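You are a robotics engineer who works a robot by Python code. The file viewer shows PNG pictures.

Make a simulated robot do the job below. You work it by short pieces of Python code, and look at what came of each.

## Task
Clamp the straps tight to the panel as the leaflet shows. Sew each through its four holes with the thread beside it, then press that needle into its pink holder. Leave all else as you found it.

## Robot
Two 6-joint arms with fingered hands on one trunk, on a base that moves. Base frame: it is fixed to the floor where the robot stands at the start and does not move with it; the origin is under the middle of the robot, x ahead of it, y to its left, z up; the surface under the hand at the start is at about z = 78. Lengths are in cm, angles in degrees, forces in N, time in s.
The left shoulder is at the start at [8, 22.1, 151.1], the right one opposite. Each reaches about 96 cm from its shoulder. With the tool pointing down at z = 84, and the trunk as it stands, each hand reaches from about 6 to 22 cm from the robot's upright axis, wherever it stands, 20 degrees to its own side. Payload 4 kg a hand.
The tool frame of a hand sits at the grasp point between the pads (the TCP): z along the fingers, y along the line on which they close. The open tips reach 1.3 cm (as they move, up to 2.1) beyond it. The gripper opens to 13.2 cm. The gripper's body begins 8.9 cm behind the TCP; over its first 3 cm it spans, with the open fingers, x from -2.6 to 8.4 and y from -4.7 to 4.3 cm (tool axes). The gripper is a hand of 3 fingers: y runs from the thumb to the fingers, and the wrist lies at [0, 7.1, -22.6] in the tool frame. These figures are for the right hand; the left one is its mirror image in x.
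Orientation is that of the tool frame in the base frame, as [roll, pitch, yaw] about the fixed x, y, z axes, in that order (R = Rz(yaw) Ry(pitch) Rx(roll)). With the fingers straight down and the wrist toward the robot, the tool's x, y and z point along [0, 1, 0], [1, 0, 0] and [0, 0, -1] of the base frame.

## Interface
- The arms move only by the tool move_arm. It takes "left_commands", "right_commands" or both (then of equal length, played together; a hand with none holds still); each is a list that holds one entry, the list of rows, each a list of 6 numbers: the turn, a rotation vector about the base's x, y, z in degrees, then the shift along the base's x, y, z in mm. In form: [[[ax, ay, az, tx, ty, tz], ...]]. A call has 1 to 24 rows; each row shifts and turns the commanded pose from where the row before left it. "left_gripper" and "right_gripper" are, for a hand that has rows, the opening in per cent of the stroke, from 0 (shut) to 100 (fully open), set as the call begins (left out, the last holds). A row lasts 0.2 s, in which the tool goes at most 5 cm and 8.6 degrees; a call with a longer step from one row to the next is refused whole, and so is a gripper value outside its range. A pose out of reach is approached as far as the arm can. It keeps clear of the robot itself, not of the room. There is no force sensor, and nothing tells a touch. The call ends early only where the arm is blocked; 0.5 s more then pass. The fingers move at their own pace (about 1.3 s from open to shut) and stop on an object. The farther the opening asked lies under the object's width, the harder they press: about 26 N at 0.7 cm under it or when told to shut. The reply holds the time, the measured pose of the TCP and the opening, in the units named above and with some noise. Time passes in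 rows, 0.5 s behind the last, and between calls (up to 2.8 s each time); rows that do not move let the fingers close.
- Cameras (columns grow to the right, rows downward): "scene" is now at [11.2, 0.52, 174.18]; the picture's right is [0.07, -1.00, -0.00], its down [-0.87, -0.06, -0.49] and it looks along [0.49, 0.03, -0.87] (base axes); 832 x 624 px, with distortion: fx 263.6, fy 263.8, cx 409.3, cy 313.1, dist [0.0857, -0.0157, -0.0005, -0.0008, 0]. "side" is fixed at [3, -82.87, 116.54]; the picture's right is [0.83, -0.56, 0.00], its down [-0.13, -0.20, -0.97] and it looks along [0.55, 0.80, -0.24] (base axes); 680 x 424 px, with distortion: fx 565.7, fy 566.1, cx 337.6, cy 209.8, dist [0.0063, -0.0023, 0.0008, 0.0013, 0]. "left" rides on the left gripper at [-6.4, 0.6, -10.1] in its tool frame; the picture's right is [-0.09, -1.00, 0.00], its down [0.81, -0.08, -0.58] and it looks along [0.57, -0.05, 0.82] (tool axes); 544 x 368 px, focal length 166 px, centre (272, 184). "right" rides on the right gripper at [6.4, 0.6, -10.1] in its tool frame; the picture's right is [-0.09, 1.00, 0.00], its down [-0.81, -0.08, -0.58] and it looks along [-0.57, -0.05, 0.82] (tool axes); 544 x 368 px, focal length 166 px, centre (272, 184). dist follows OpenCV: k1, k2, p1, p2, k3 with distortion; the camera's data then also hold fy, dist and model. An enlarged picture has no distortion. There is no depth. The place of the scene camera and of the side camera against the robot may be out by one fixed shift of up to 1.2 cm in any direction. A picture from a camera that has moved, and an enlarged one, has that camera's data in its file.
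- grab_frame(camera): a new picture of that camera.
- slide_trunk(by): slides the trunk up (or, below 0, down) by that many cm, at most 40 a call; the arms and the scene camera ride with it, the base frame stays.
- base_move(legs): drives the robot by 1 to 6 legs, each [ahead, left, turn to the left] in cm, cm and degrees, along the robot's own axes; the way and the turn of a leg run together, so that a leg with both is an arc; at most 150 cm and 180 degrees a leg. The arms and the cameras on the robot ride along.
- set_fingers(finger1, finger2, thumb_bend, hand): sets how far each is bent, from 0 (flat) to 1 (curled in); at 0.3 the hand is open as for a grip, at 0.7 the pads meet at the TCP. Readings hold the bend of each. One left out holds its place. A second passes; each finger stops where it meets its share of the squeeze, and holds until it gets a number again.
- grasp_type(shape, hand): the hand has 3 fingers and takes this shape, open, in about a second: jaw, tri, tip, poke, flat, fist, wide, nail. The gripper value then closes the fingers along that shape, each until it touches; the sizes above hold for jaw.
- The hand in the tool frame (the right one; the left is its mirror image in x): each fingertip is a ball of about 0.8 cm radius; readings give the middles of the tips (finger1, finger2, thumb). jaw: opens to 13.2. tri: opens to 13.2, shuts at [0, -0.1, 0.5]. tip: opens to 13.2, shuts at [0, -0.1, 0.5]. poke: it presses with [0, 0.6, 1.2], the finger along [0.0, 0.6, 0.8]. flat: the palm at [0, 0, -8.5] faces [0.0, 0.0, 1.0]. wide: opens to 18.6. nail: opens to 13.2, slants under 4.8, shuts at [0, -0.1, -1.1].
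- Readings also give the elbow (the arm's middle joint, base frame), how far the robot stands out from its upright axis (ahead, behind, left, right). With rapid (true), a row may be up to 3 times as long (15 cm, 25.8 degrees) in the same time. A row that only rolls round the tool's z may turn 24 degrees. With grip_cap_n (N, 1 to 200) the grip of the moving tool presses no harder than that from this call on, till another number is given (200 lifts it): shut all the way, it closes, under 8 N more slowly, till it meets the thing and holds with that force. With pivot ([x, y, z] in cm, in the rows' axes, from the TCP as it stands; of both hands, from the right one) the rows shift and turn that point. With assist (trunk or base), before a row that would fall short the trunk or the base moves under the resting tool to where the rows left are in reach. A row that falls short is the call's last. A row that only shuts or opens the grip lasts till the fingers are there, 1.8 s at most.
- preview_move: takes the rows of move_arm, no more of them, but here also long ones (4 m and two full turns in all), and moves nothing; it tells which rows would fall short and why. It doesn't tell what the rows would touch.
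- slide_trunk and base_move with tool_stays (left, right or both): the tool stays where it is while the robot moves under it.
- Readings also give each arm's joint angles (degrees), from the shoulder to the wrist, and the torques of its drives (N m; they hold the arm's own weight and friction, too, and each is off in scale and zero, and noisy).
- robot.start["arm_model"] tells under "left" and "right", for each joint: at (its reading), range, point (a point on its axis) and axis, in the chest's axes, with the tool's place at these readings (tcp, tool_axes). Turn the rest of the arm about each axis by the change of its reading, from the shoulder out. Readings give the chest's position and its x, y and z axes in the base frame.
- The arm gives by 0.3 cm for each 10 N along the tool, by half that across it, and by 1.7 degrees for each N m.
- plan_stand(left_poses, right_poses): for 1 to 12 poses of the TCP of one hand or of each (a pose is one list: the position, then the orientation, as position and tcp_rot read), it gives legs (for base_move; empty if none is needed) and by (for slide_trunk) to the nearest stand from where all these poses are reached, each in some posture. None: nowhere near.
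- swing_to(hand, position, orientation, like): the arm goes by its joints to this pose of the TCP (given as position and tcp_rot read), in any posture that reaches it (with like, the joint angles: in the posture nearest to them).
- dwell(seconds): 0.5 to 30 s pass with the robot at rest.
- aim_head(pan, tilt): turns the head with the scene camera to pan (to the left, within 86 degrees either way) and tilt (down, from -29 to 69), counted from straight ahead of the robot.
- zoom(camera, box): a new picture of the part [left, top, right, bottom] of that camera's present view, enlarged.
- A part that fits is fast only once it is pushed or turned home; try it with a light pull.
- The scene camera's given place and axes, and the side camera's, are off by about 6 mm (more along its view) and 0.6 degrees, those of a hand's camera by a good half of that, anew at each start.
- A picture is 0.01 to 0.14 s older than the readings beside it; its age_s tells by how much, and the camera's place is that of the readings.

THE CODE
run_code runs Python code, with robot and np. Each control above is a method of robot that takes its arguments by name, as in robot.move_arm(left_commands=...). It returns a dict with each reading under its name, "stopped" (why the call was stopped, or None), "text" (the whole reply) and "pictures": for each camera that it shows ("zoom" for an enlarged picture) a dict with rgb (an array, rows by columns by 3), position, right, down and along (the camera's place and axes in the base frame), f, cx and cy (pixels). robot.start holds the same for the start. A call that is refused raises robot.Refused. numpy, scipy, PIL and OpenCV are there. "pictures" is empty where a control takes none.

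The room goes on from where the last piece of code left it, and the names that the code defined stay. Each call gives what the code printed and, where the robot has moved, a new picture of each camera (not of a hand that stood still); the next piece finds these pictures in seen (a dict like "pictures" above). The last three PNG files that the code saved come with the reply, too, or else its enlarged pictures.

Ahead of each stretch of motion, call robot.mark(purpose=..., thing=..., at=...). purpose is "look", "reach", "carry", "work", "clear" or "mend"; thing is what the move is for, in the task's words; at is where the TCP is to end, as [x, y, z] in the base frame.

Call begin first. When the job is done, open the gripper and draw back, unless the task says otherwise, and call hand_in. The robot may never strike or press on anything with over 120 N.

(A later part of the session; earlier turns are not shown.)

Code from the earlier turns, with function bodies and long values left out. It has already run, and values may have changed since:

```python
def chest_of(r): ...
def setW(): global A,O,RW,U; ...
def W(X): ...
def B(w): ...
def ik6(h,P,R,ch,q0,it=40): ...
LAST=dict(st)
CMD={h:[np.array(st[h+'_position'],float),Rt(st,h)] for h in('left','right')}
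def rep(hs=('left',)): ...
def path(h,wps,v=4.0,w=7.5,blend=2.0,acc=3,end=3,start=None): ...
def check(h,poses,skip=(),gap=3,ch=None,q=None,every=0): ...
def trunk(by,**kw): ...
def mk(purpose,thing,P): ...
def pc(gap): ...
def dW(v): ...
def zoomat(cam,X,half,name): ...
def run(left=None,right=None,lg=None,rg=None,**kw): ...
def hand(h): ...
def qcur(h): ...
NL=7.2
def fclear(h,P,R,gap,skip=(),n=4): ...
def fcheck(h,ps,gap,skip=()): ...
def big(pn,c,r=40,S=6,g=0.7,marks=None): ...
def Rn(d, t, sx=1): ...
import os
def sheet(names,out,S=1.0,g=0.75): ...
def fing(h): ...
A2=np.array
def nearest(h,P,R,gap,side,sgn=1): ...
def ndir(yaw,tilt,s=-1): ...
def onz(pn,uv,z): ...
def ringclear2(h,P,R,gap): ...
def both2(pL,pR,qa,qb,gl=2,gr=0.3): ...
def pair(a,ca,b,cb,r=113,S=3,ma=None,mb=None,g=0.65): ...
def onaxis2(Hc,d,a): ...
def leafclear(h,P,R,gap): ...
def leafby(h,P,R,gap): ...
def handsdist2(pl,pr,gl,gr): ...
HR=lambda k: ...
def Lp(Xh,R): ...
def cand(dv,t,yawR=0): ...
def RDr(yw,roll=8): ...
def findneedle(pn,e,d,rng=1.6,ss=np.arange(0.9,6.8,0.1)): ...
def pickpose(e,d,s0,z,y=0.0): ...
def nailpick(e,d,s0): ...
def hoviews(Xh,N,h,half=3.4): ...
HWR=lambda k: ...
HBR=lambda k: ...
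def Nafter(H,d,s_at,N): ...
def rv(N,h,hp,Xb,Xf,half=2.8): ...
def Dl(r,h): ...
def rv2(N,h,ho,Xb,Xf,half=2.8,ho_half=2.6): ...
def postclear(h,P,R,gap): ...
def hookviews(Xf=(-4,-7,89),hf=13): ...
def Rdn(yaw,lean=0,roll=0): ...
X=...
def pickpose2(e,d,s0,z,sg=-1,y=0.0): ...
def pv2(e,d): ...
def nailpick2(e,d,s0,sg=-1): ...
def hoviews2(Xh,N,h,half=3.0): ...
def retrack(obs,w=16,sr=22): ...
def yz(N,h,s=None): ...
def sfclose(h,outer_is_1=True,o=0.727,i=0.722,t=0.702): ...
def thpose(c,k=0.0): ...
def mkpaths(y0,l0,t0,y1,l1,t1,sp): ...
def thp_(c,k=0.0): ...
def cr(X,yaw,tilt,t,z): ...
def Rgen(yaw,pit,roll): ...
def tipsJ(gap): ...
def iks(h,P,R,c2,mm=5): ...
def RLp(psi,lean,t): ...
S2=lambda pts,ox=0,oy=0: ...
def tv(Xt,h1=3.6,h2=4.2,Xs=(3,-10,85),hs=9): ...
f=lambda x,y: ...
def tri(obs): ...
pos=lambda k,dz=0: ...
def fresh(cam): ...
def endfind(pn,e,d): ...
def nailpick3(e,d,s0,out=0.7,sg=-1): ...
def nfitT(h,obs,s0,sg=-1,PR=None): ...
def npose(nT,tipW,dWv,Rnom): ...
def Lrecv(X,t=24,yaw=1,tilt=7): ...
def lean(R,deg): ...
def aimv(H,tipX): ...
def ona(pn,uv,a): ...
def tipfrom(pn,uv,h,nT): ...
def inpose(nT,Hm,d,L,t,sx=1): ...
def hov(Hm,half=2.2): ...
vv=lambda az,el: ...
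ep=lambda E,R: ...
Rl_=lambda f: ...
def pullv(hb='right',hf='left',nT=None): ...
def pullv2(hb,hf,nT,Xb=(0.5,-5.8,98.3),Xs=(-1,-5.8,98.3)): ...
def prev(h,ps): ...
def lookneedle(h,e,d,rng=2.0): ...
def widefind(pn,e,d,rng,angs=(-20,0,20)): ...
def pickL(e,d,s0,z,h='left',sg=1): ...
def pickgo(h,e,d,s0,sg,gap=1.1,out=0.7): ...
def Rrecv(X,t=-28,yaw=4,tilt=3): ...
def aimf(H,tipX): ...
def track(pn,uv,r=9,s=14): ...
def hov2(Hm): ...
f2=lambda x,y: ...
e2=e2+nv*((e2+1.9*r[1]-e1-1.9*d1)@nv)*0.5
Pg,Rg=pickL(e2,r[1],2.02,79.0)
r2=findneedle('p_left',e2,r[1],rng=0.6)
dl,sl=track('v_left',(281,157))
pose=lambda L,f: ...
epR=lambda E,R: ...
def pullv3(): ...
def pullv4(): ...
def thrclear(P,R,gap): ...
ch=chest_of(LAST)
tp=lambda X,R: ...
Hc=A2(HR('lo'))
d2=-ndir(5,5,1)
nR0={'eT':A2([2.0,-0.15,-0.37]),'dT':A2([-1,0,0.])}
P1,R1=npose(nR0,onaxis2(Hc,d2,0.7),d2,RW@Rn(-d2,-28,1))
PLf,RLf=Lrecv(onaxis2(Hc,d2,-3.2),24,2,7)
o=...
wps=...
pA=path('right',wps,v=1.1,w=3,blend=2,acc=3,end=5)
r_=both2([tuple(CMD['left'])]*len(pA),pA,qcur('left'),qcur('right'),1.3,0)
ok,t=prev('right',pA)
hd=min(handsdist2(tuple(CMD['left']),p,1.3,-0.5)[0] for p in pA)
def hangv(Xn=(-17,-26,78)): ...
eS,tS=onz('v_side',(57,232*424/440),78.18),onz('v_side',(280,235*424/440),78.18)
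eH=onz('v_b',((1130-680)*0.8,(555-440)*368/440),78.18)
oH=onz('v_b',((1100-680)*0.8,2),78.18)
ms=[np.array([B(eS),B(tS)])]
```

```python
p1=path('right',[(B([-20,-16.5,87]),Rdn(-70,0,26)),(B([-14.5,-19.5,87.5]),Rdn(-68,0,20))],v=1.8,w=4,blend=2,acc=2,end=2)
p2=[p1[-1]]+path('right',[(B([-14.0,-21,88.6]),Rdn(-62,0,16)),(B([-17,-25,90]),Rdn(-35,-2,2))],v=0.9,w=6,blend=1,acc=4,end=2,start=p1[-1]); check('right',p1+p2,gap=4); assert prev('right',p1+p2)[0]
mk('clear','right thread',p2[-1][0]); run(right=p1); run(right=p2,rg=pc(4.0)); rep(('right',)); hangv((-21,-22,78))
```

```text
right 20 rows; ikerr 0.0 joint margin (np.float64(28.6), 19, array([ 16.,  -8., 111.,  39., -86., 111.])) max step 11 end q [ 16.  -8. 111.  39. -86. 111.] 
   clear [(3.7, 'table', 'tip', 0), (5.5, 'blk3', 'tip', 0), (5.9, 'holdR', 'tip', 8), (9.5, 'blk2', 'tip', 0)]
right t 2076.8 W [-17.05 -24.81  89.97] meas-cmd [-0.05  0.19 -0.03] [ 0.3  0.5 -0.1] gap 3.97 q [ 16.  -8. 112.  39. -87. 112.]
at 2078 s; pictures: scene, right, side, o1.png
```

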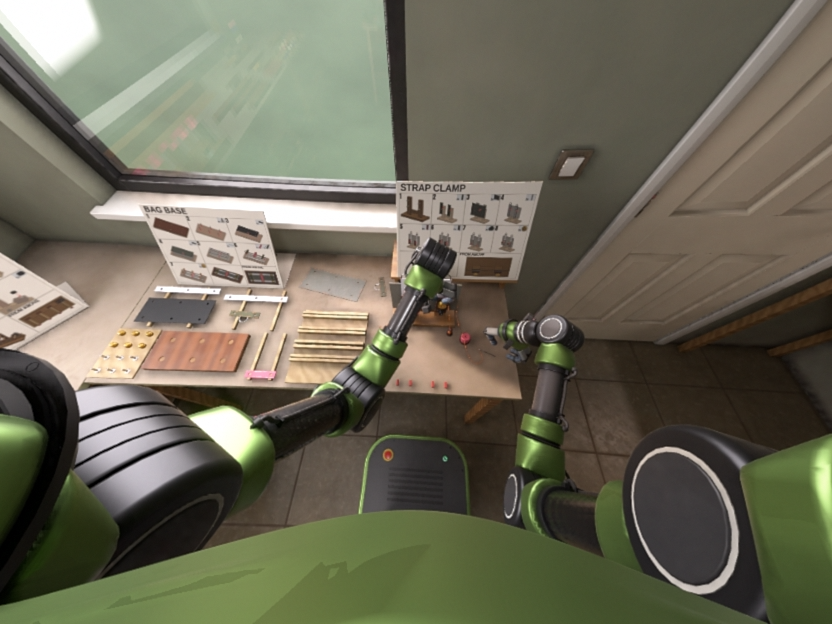

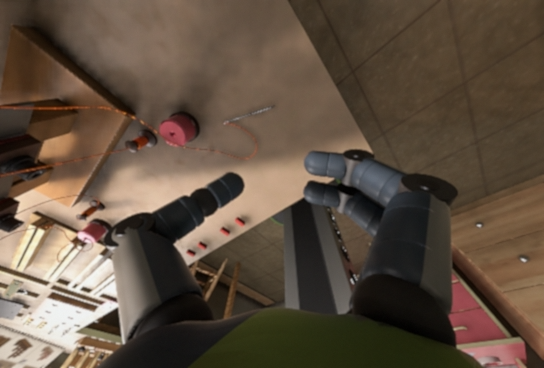

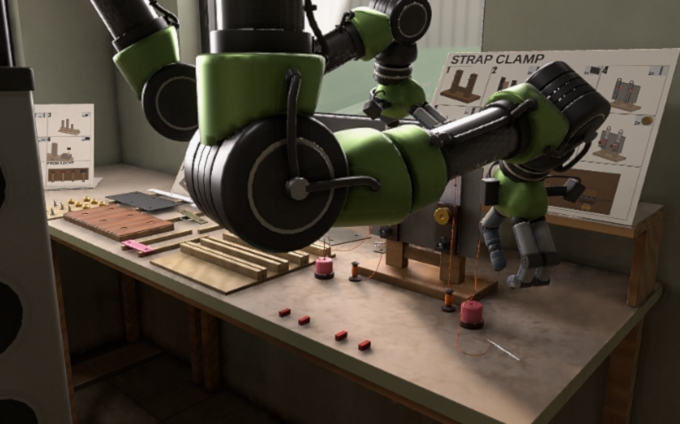

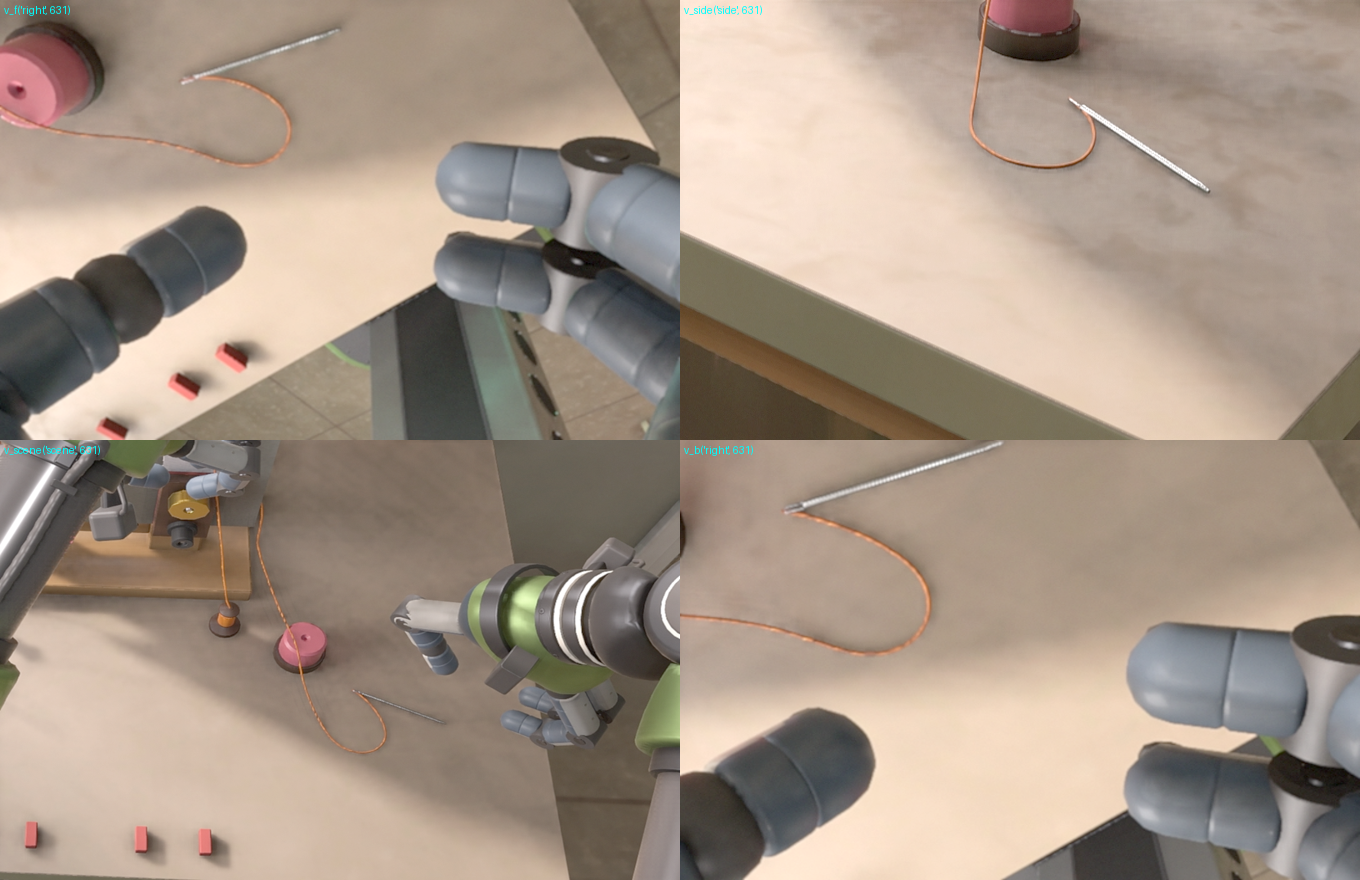

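```python
f2=lambda x,y:(x*0.8,y*368/440)
eH,tH=onz('v_f',f2(181,82),78.18),onz('v_f',f2(340,31),78.18); print(eH,tH,np.linalg.norm(tH-eH),np.degrees(np.arctan2(*(tH-eH)[1::-1])))
eS,tS=onz('v_side',(390,99*424/440),78.18),onz('v_side',(529,191*424/440),78.18); print(eS,tS)
dH=(tH-eH)/np.linalg.norm(tH-eH); print([(((X:=onz('v_f',f2(*p),78.1))-eH)@dH).round(2).tolist().__repr__()+'/'+str(np.cross(dH,X-eH)[2].round(2)) for p in((210,78),(240,83),(270,98),(290,130),(270,161),(240,165),(200,152))])
for c in('right','side'): fresh(c)
zoomat('right',B(eH+2.6*dH),5,'v_right'); zoomat('side',B(eH+2.6*dH),3.5,'v_side'); os.remove('v_right.png'); os.remove('v_side.png'); ms=[np.array([B(eH),B(tH)])]; pair('v_right',(272,184),'v_side',(340,212),r=170,S=2,ma=ms,mb=[np.array([B(eS),B(tS)])],g=0.9)
yw=np.degrees(np.arctan2(dH[1],dH[0]))
for dz in(0,3,6,9):
    c2=(ch[0]+[0,0,dz],ch[1]); print(dz,[ik6('right',B(A2([*eH[:2],z])+2*dH),Rdn(yw+180,0,ro),c2,A2([1,23,60,-13,-112,25.]))[0].round() for z,ro in((77.6,-8),(79,-8),(81,-14))])
```

```text
[-12.91 -19.01  78.18] [-15.59 -25.56  78.18] 7.074327217709309 -112.22552633536974
[-12.75 -19.34  78.18] [-15.42 -25.9   78.18]
['1.23/-0.23', '2.36/-0.81', '3.33/-1.81', '3.63/-3.49', '2.18/-4.69', '0.75/-4.48', '-0.75/-3.31']
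0 [array([   1.,   10.,   72.,   12., -112.,   23.]), array([   1.,    9.,   76.,   12., -114.,   24.]), array([  -1.,    5.,   85.,   11., -113.,   25.])]
3 [array([   1.,   11.,   65.,   12., -106.,   22.]), array([   1.,   10.,   69.,   12., -109.,   22.]), array([  -1.,    6.,   79.,   10., -108.,   24.])]
6 [array([   1.,   14.,   56.,   11., -100.,   21.]), array([   1.,   12.,   61.,   11., -103.,   21.]), array([  -1.,    7.,   72.,   10., -103.,   23.])]
9 [array([  1.,  17.,  45.,  11., -93.,  19.]), array([  1.,  15.,  51.,  11., -96.,  20.]), array([ -1.,   9.,  64.,  10., -97.,  22.])]
at 2082 s; pictures: o2.png
```

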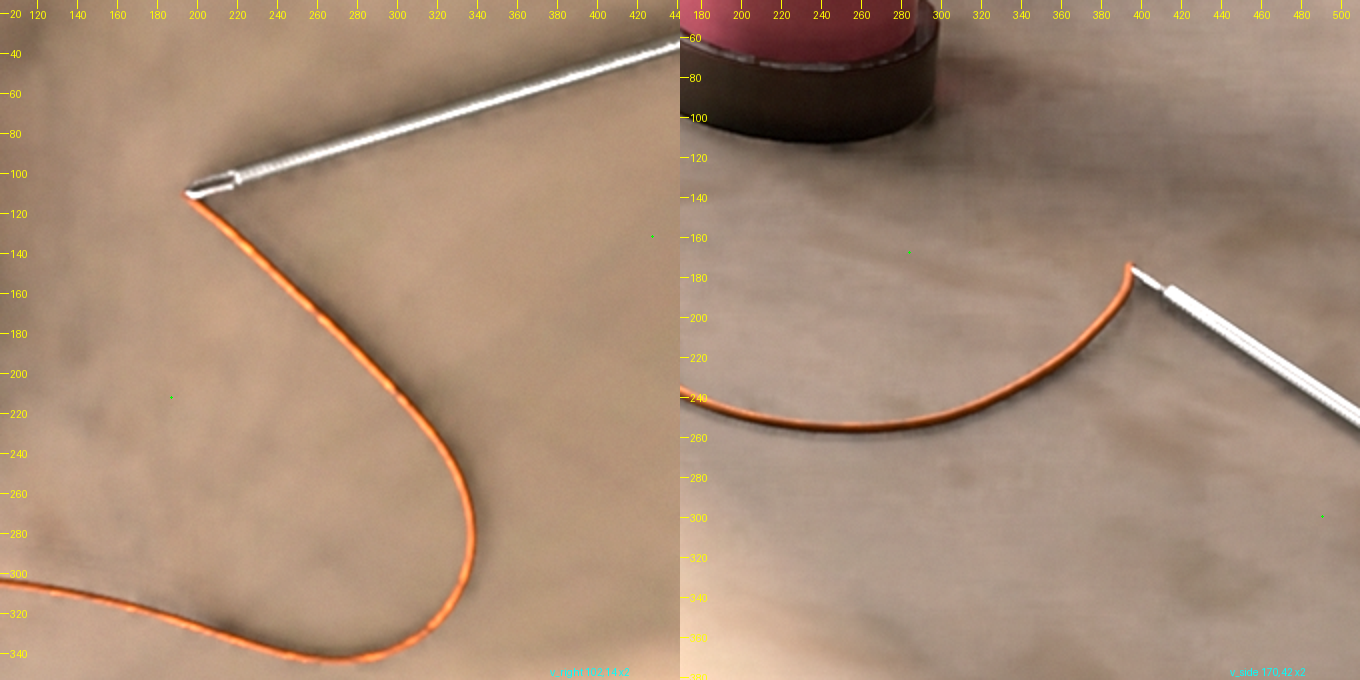

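```python
e1=onz('v_right',(195,109),78.18); o1=onz('v_right',(438,36),78.18); d1=(o1-e1)/np.linalg.norm(o1-e1); print(e1,d1,e1-eH); nv=A2([-d1[1],d1[0],0]); yw=np.degrees(np.arctan2(d1[1],d1[0]))
Ppk=B(e1+2*d1+nv*2.5); Ppk[2]=83.0; Rpk=Rdn(yw+180,0,-15)
mk('reach','right needle',Ppk); trunk(3.5); ch=chest_of(LAST); print(ch[0]); P,R=CMD['right']
pR=path('right',[(P*0.55+Ppk*0.45+[0,0,0.5],Rdn(15,0,-10)),(Ppk,Rpk)],v=1.4,w=8.3,blend=2,acc=2,end=3); check('right',pR,gap=1.6); fcheck('right',pR,1.6); assert prev('right',pR)[0]
run(right=pR,rg=pc(1.5)); rep(('right','left'))
Xn=Ppk*[1,1,0]+[0,0,78.2]+dW(d1)*1.2; zoomat('right',Xn,6.5,'v_right'); zoomat('side',Xn,4.5,'v_side'); os.remove('v_right.png'); os.remove('v_side.png'); pair('v_right',(272,184),'v_side',(340,212),r=170,S=2,g=0.9)
```

```text
[-11.27 -21.24  78.18] [-0.42 -0.91  0.  ] [ 1.64 -2.23  0.  ]
[ 11.38 -23.84 149.28]
right 14 rows; ikerr 0.0 joint margin (np.float64(4.6), 9, array([   6.,    8.,   84.,   20., -110.,   47.])) max step 8 end q [   4.   11.   74.    9. -109.   23.] 
   clear [(3.3, 'table', 'tip', 13), (5.0, 'holdR', 'tip', 13), (8.3, 'pan', 'cam', 11)]
  fine right [(4.8, 'table', 'thumb', 13), (5.4, 'holdR', 'thumb', 13), (8.9, 'pan', 'cam', 11), (9.2, 'leaflet', 'hub', 11), (9.5, 'nutR', 'cam', 13)]
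right t 2086.6 W [ -9.81 -23.88  82.88] meas-cmd [ 0.04  0.24 -0.12] [-0.5  0.1 -0.1] gap 1.56 q [   3.   10.   76.    9. -109.   23.]
left t 2086.6 W [ -6.33  -5.08 104.58] meas-cmd [ 0.04 -0.26 -0.1 ] [ 0.3 -0.1  0.1] gap 1.28 q [ -30.   20.   98.  -20. -113.  -69.]
at 2087 s; pictures: scene, right, left, side, o2.png
```

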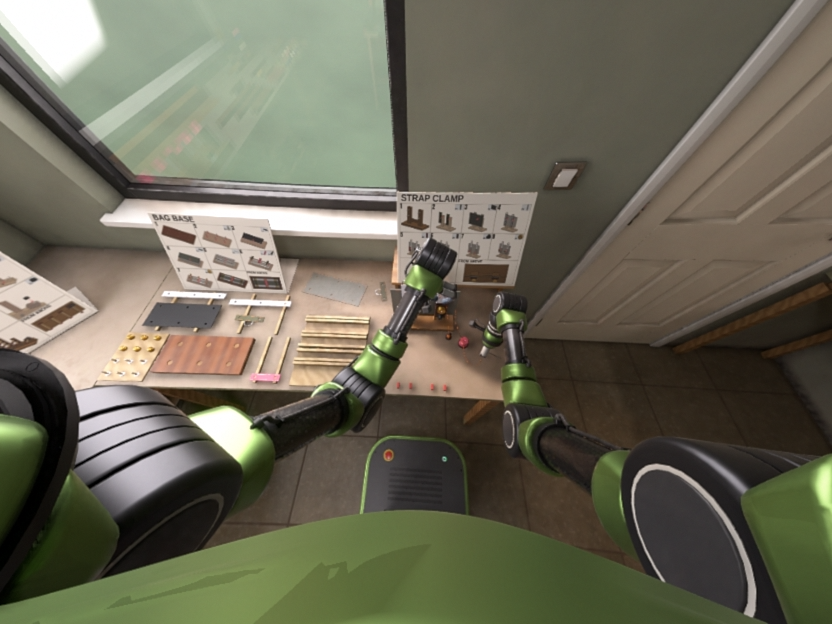

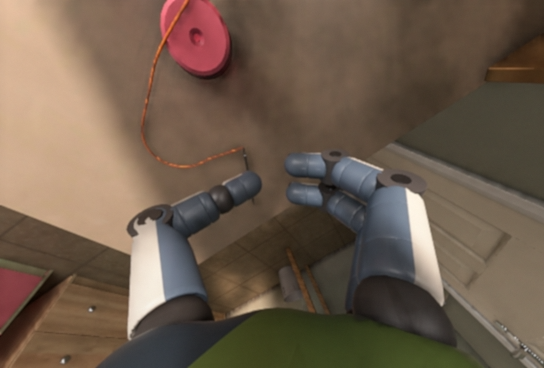

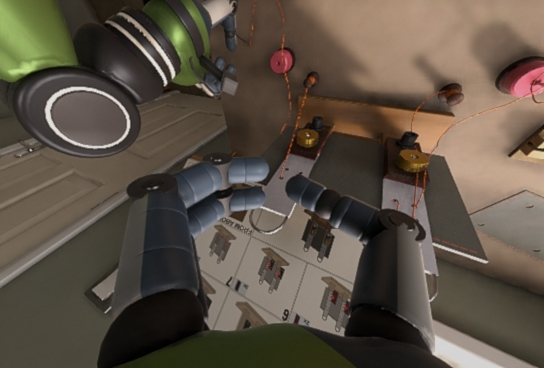

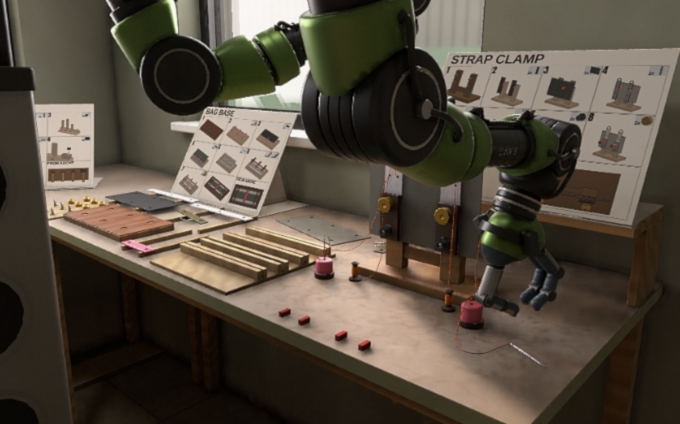

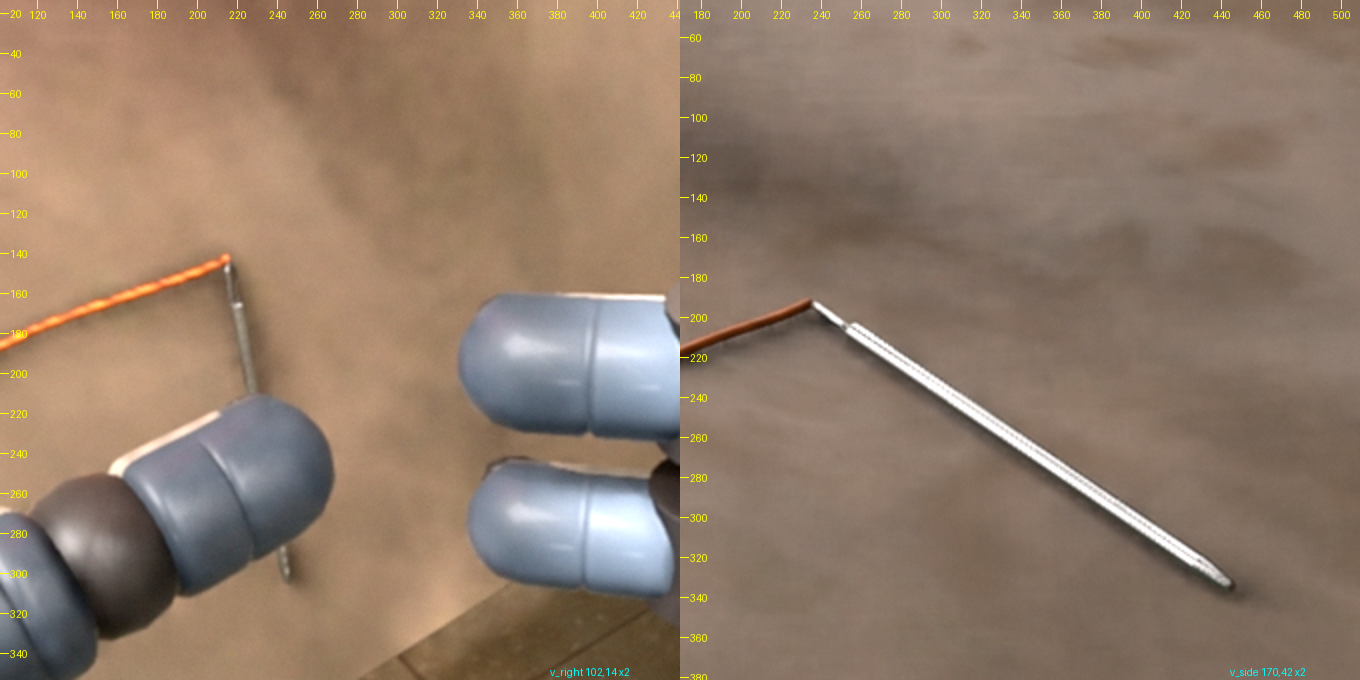

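```python
eL=onz('v_right',(215,143),78.18); tL=onz('v_right',(245.5,303),78.18); d1=(tL-eL)/np.linalg.norm(tL-eL); e1=(eL+tL)/2-3.6*d1; print(e1,d1,np.linalg.norm(tL-eL),LAST['t'])
dl,sl=track('v_side',(254,205),r=9,s=25); print(dl,sl); assert np.abs(dl).max()<8
Pg,Rg=pickL(e1,d1,2.0,79.0,'right',-1); mk('reach','right needle',Pg); run(right=path('right',[(Pg,Rg)],v=1.3,w=4,acc=2,end=3),rg=pc(1.3))
zoomat('right',B(e1+3.6*d1),4.6,'p_right'); os.remove('p_right.png'); r2=findneedle('p_right',e1,d1,rng=0.7); o=endfind('p_right',r2[0],r2[1]); print(r2,o); e2=r2[0]+np.clip(o,-0.3,0.3)*r2[1]
big('p_right',(272,184),r=170,S=2,g=0.9,marks=[np.array([B(e2+s*r2[1]) for s in(0,0.78,2,3,4.4,6,7.2)])]).save('o2.png')
assert r2[2]>1.3 and abs(r2[3])<0.45
pickgo('right',e2,r2[1],2.0,-1)
```

```text
[-11.07 -22.72  78.18] [-0.43 -0.9   0.  ] 7.0882527526548476 2086.6
[8. 4.] 0.93
Traceback (most recent call last):
  File "code875", line 2, in <module>
    dl,sl=track('v_side',(254,205),r=9,s=25); print(dl,sl); assert np.abs(dl).max()<8
                                                                   ^^^^^^^^^^^^^^^^^^
AssertionError
at 2090 s; pictures: 4807_zoom.png
```

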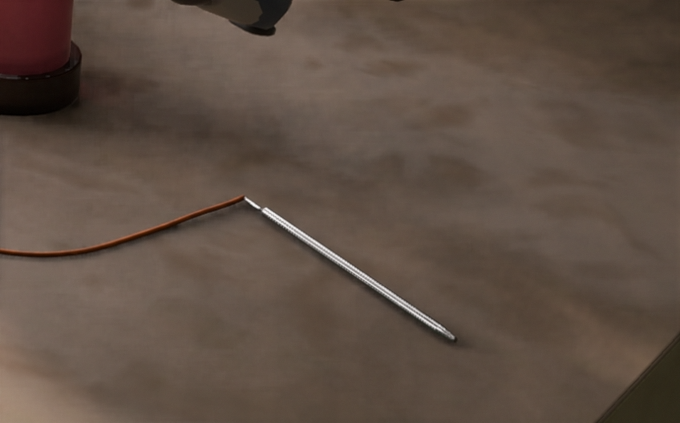

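```python
dl,sl=track('v_side',(254,205),r=9,s=35); mvv=onz('v_side',A2([254,205])+dl,78.18)-onz('v_side',(254,205),78.18); print(dl,sl,mvv); assert sl>0.8 and np.linalg.norm(mvv)<1.2
e1b=e1+mvv*1.15
Pg,Rg=pickL(e1b,d1,2.0,79.0,'right',-1); mk('reach','right needle',Pg); run(right=path('right',[(Pg,Rg)],v=1.3,w=4,acc=2,end=3),rg=pc(1.3))
zoomat('right',B(e1b+3.6*d1),4.6,'p_right'); os.remove('p_right.png'); r2=findneedle('p_right',e1b,d1,rng=0.7); o=endfind('p_right',r2[0],r2[1]); print(r2,o); e2=r2[0]+np.clip(o,-0.3,0.3)*r2[1]
big('p_right',(272,184),r=170,S=2,g=0.9,marks=[np.array([B(e2+s*r2[1]) for s in(0,0.78,2,3,4.4,6,7.2)])]).save('o2.png')
assert r2[2]>1.3 and abs(r2[3])<0.45
pickgo('right',e2,r2[1],2.0,-1)
```

```text
[26.  8.] 0.93 [ 0.04 -0.63  0.  ]
(array([-10.91, -23.51,  78.18]), array([-0.45, -0.89,  0.  ]), np.float64(7.4), np.float64(0.06)) 0.55
[(6.4, 'holdR', 'cam'), (10.1, 'spoolR', 'cam')]
right t 2097.8 [[1.26, 0.47, -1.08], [-1.13, 0.48, -1.05], [0.01, -0.45, -1.4]] D 0.93
right t 2097.8 W [-11.83 -25.48  77.72] meas-cmd [0.07 0.35 0.15] [-0.3  0.1  0.1] gap 0.02 q [   7.   15.   60.   10. -105.   20.]
right t 2099.5 [[1.2, 0.62, -1.07], [-1.23, 0.56, -1.07], [-0.05, -0.47, -1.32]] D 1.06
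at 2100 s; pictures: scene, right, side, o2.png, o1.png
```

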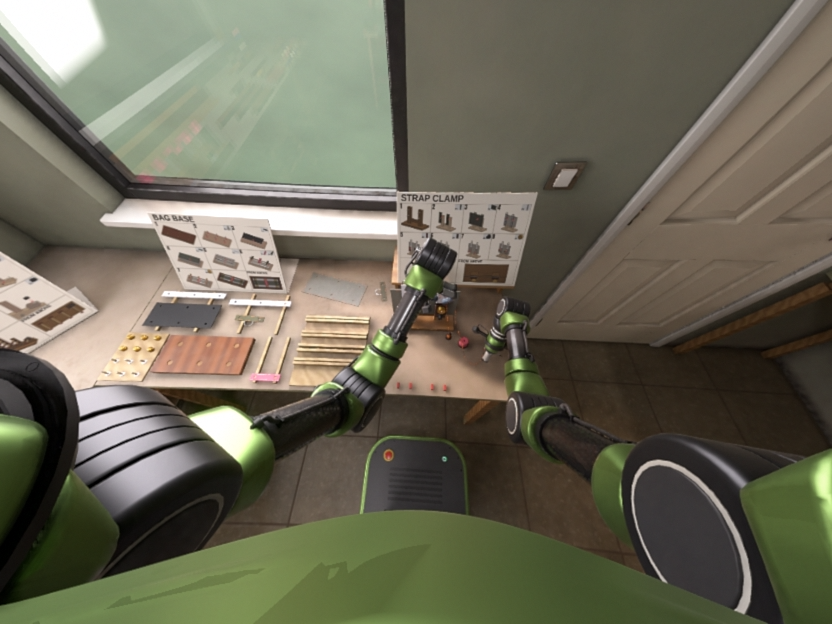

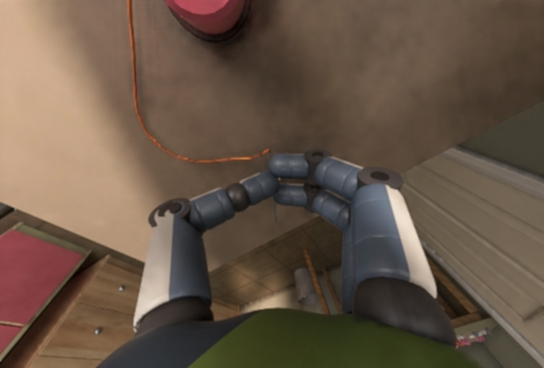

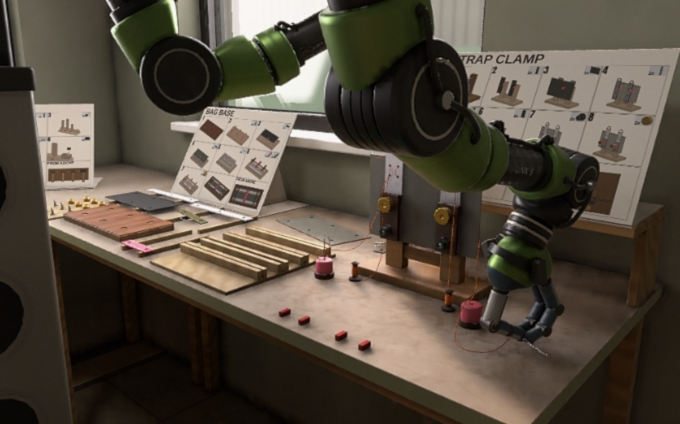

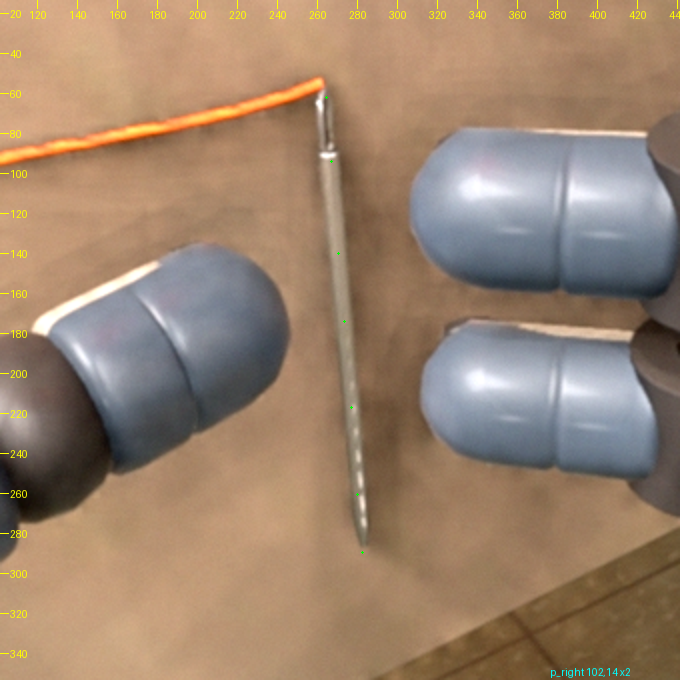

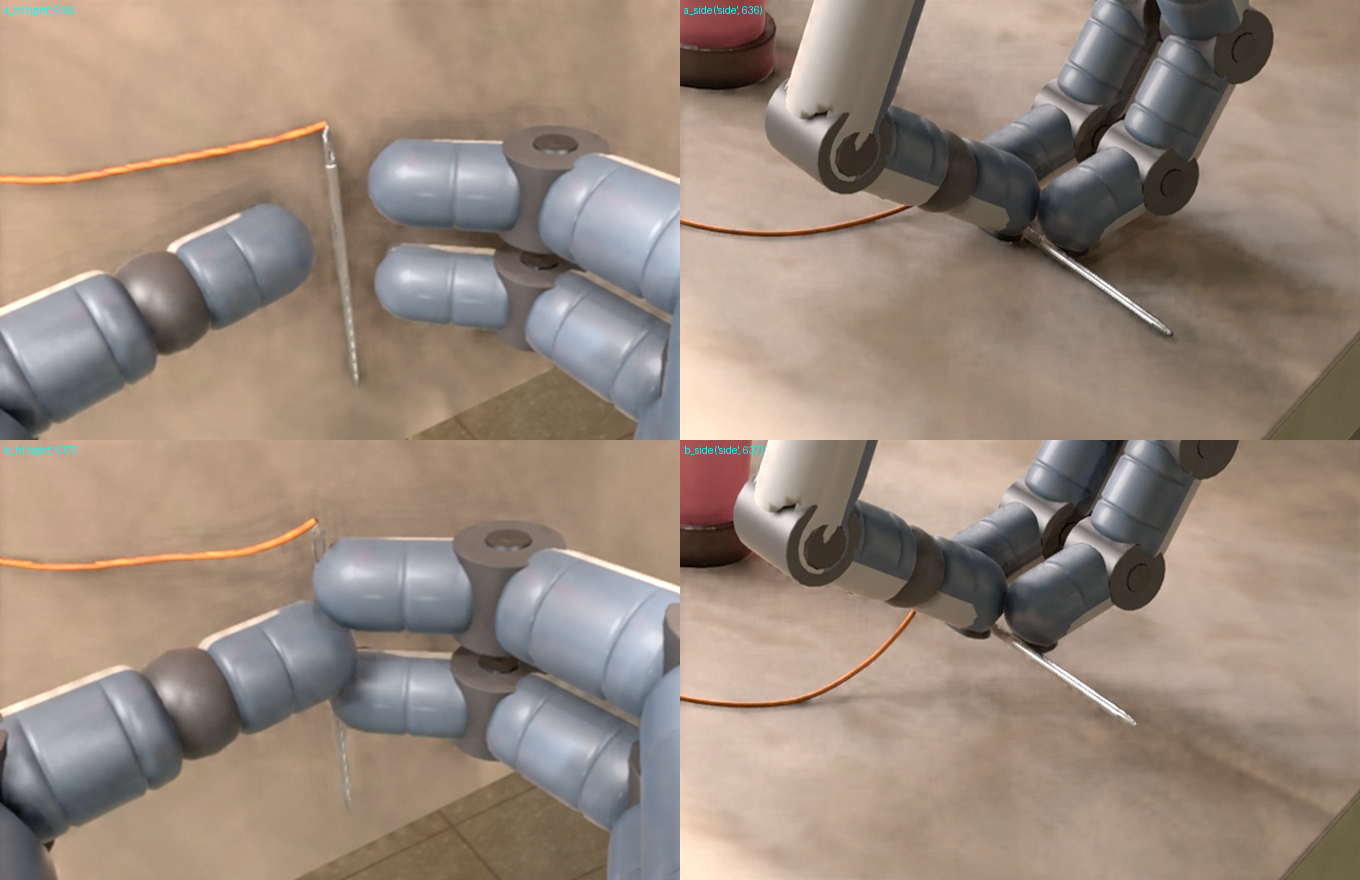

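```python
nR=nfitT('right',[('b_h','tip',(279.2,307.8)),('b_h','on',(271.2,238.4)),('b_h','eye',(253.6,67.7)),('b_side','tip',(456,273.7)),('b_side','on',(360,209.1))],2.05)
Hc=A2(HR('lo')); d2=-ndir(9,5,1); ch=chest_of(LAST); dcR=dW([-0.15,-0.12,0.22]); print(Hc)
P1,R1=npose(nR,onaxis2(Hc,d2,0.75),d2,RW@Rn(-d2,-28,1)); print(W(P1),leafby('right',P1,R1,-0.6))
Pm,Rm=npose(nR,[1.0,-13,99.0],-ndir(-4,8,1),RW@Rn(ndir(-4,8,1),-24,1)); P0,R0=CMD['right']
pR=path('right',[(P0+[0,0,3],Rdn(55,-2,-12)),(B([-8,-24.5,89]),Rdn(28,-4,-10)),(B([-2,-23.5,96.5]),Rdn(0,-6,2)),(B([3.8,-19.5,99.6]),Rdn(-8,-7,17)),(Pm+dcR,Rm),(P1+dcR,R1)],v=2.2,w=6,blend=3,acc=3,end=6); check('right',pR,gap=0)
tips=[W(p-dcR+r@(nR['eT']+NL*nR['dT'])) for p,r in pR]; lf=[leafclear('right',p-dcR,r,-0.6)[0] for p,r in pR]; print([t.round(1).tolist() for t in tips[-12:]],lf); fcheck('right',pR[2:],-0.5)
okR=prev('right',pR); print(okR)
PLf,RLf=Lrecv(onaxis2(Hc,-ndir(7,5,1),-4.2)); PLf=PLf-RLf[:,2]*0.3; dcL=dW([-0.1,0.22,0.1])
pL=path('left',[(PLf+dcL+dW([-1.2,0.3,1.6]),RLf),(PLf+dcL,RLf)],v=1.0,w=3,blend=1.5); check('left',pL,gap=1.3); fcheck('left',pL,1.3); okL=prev('left',pL); print(okL)
pL=[tuple(CMD['left'])]*(len(pR)-len(pL))+pL; both2(pL,pR,qcur('left'),qcur('right'),1.3,0)
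assert okR[0] and okL[0] and min(lf)>0.4 and all(t[0]>0.45 for t in tips if t[1]>-11)
```

```text
fit s0 2.01 eT [ 2.01 -0.13 -0.4 ] tipT [-5.19 -0.14 -0.37] off [0.04 0.02 0.08] res [-0.1  0.2 -0.4 -0.   0.1  0.1  0.1  0.3 -0.5  0.8  0.3  0.1 -0.4  0.6 -0.  -0.7]
[-0.6  -6.75 97.48]
[ 5.88 -5.66 97.65] {'fing': 1.4, 'hub': 0.9, 'thumb': 3.4, 'palm': 4.9, 'box': 10.3, 'cam': 1.4, 'wrist': 4.8}
right 25 rows; ikerr 0.0 joint margin (np.float64(5.3), 4, array([   8.,   11.,   80.,   22., -110.,   44.])) max step 6 end q [  1.  40.  41.  67. -94.  74.] 
   clear [(0.6, 'leaflet', 'cam', 24), (0.7, 'table', 'tip', 0), (2.9, 'postR', 'tip', 23), (3.3, 'shelf', 'tip', 24)]
[[-4.2, -20.9, 97.6], [-2.6, -19.6, 98.4], [-1.3, -18.0, 98.9], [-0.3, -16.2, 99.1], [0.4, -14.5, 99.0], [0.8, -12.6, 98.8], [0.9, -10.9, 98.5], [0.8, -9.4, 98.2], [0.8, -8.3, 98.0], [0.8, -7.4, 97.8], [0.8, -6.8, 97.7], [0.8, -6.5, 97.6]] [10.8, 10.6, 10.3, 10.0, 9.8, 9.6, 9.2, 8.9, 8.7, 8.5, 8.3, 8.0, 7.4, 6.5, 5.6, 4.6, 3.8, 3.0, 2.3, 1.9, 1.5, 1.3, 1.1, 1.0, 0.9]
  fine right [(1.2, 'leaflet', 'hub', 21), (3.2, 'sR', 'box', 22), (3.4, 'postR', 'hub', 22), (4.0, 'gR', 'fing', 20), (4.1, 'pan', 'hub', 19)]
(True, 'every row is in reach\nright fingertips at the last pose, as now bent (base frame): [[79.0, -14.2, 98.5], [76.8, -15.1, 98.3], [77.5, -13.9, 99.1]]')
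left 11 rows; ikerr 0.0 joint margin (np.float64(2.5), 0, array([ -29.,   20.,   96.,  -19., -113.,  -69.])) max step 2 end q [ -30.   25.   77.  -18. -104.  -62.] 
   clear [(1.3, 'sR', 'tip', 10), (1.4, 'nutR', 'tip', 10), (1.4, 'pan', 'tip', 10), (2.3, 'gR', 'tip', 8)]
  fine left [(0.3, 'sR', 'box', 10), (1.4, 'pan', 'hub', 10), (1.9, 'gR', 'fing', 10), (2.9, 'nutR', 'thumb', 10), (3.0, 'redR', 'thumb', 10)]
(True, 'every row is in reach\nleft fingertips at the last pose, as now bent (base frame): [[67.1, -19.1, 98.5], [69.4, -18.5, 98.8], [67.7, -16.2, 97.6]]')
arms (np.float64(6.2), 'tip', 'tip') [13.4, 13.3, 13.3, 12.6, 12.2, 11.9, 11.9, 11.7, 11.2, 11.1, 11.0, 11.1, 11.0, 10.8, 10.7, 10.3, 9.6, 8.9, 8.4, 8.0, 7.4, 7.1, 6.7, 6.4, 6.2] 
 hands [13.3, 13.1, 13.0, 12.9, 12.5, 12.0, 11.8, 11.8, 11.3, 11.1, 10.8, 10.7, 10.6, 10.2, 9.9, 9.5, 8.9, 8.3, 7.4, 6.1, 5.2, 4.5, 4.2, 3.9, 3.8]
at 2100 s; pictures: scene, side
```

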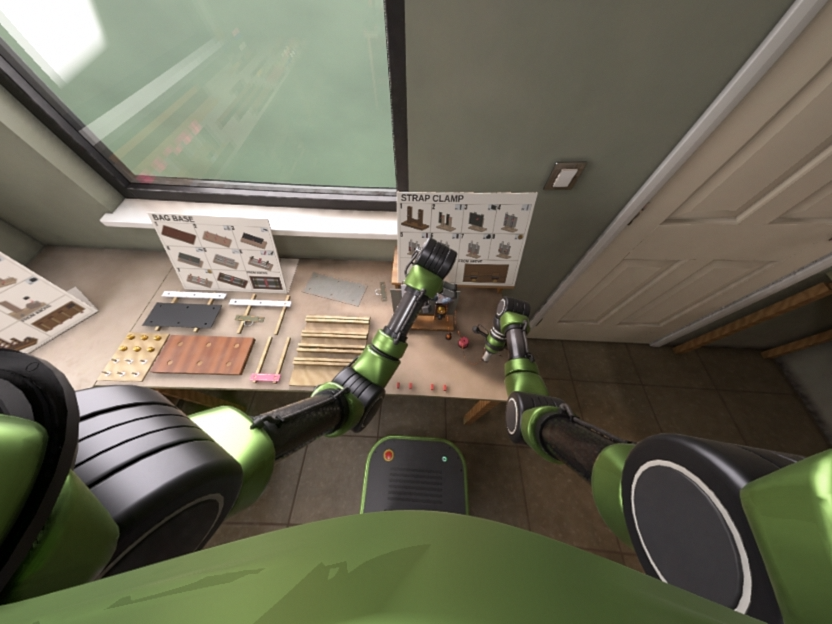

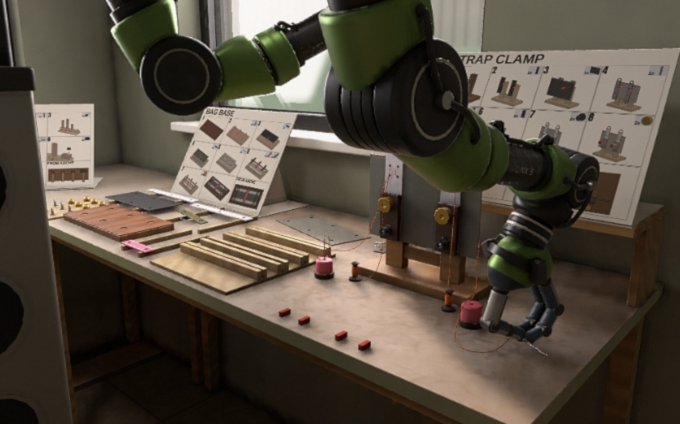

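```python
for t_ in(24,28,32):
    for ti in(7,10):
        for aL in(-3.2,):
            P_,R_=Lrecv(onaxis2(Hc,-ndir(8,3.5,1),aL),t_,2,ti); print(t_,ti,ringclear2('left',P_,R_,0.9),[nearest('left',P_,R_,g,-1,-1) for g in(0.9,-0.55)],[c for c in fclear('left',P_,R_,0.9,n=8) if c[1] not in('sR','pan','gR')][:2],ik6('left',P_,R_,ch,qcur('left'))[0].round())
```

```text
24 7 [(3.36, 'palm'), (0.73, 'box')] [(0.25, 'hub'), (0.22, 'hub')] [(2.4, 'redR', 'thumb'), (2.7, 'nutR', 'thumb')] [ -30.   27.   74.  -18. -103.  -61.]
24 10 [(3.64, 'palm'), (0.88, 'box')] [(0.37, 'fing'), (0.31, 'hub')] [(2.5, 'redR', 'thumb'), (2.7, 'nutR', 'thumb')] [ -31.   25.   76.  -19. -101.  -60.]
28 7 [(2.81, 'palm'), (0.86, 'fing')] [(0.28, 'hub'), (0.24, 'hub')] [(2.4, 'redR', 'thumb'), (2.5, 'sL', 'palm')] [ -28.   25.   76.  -14. -101.  -61.]
28 10 [(3.09, 'palm'), (1.24, 'fing')] [(0.38, 'fing'), (0.35, 'hub')] [(2.4, 'redR', 'thumb'), (2.6, 'nutR', 'thumb')] [-29.  24.  78. -16. -99. -61.]
32 7 [(2.29, 'palm'), (0.8, 'fing')] [(0.31, 'hub'), (0.27, 'hub')] [(2.0, 'sL', 'palm'), (2.3, 'redR', 'thumb')] [-27.  24.  77. -10. -99. -62.]
32 10 [(2.58, 'palm'), (1.14, 'hub')] [(0.4, 'fing'), (0.35, 'fing')] [(2.3, 'redR', 'thumb'), (2.3, 'sL', 'palm')] [-28.  22.  80. -12. -97. -62.]
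at 2100 s; pictures: none, as the robot has not moved
```

```python
PLf,RLf=Lrecv(onaxis2(Hc,-ndir(7,5,1),-4.2),27,2,7); PLf=PLf-RLf[:,2]*0.3
pL=path('left',[(PLf+dcL+dW([-1.2,0.3,1.6]),RLf),(PLf+dcL,RLf)],v=1.0,w=3,blend=1.5); pL=[tuple(CMD['left'])]*(len(pR)-len(pL))+pL
mk('carry','right needle',P1); run(left=pL,right=pR,lg=pc(1.3)); rep(('left','right')); fing('right')
P,R=hand('right'); tipX=P+R@(nR['eT']+NL*nR['dT']); print('tip',W(tipX)); aimv(Hc,tipX)
```

```text
left t 2105.9 W [-4.33 -7.41 97.2 ] meas-cmd [-0.06 -0.19  0.09] [ 0.  -0.2  0. ] gap 1.28 q [ -30.   23.   80.  -15. -104.  -61.]
right t 2105.9 W [ 5.9  -5.57 97.79] meas-cmd [ 0.17  0.2  -0.08] [-0.   0.1  0.1] gap 0.02 q [  0.  39.  43.  67. -95.  75.]
right t 2105.9 [[1.23, 0.53, -1.05], [-1.25, 0.43, -1.05], [-0.05, -0.47, -1.32]] D 0.95
tip [ 0.75 -6.48 97.72]
hole px [269.5 196.6] tip px [253.8 158.8]
at 2106 s; pictures: scene, right, left, side, o1.png, o2.png
```

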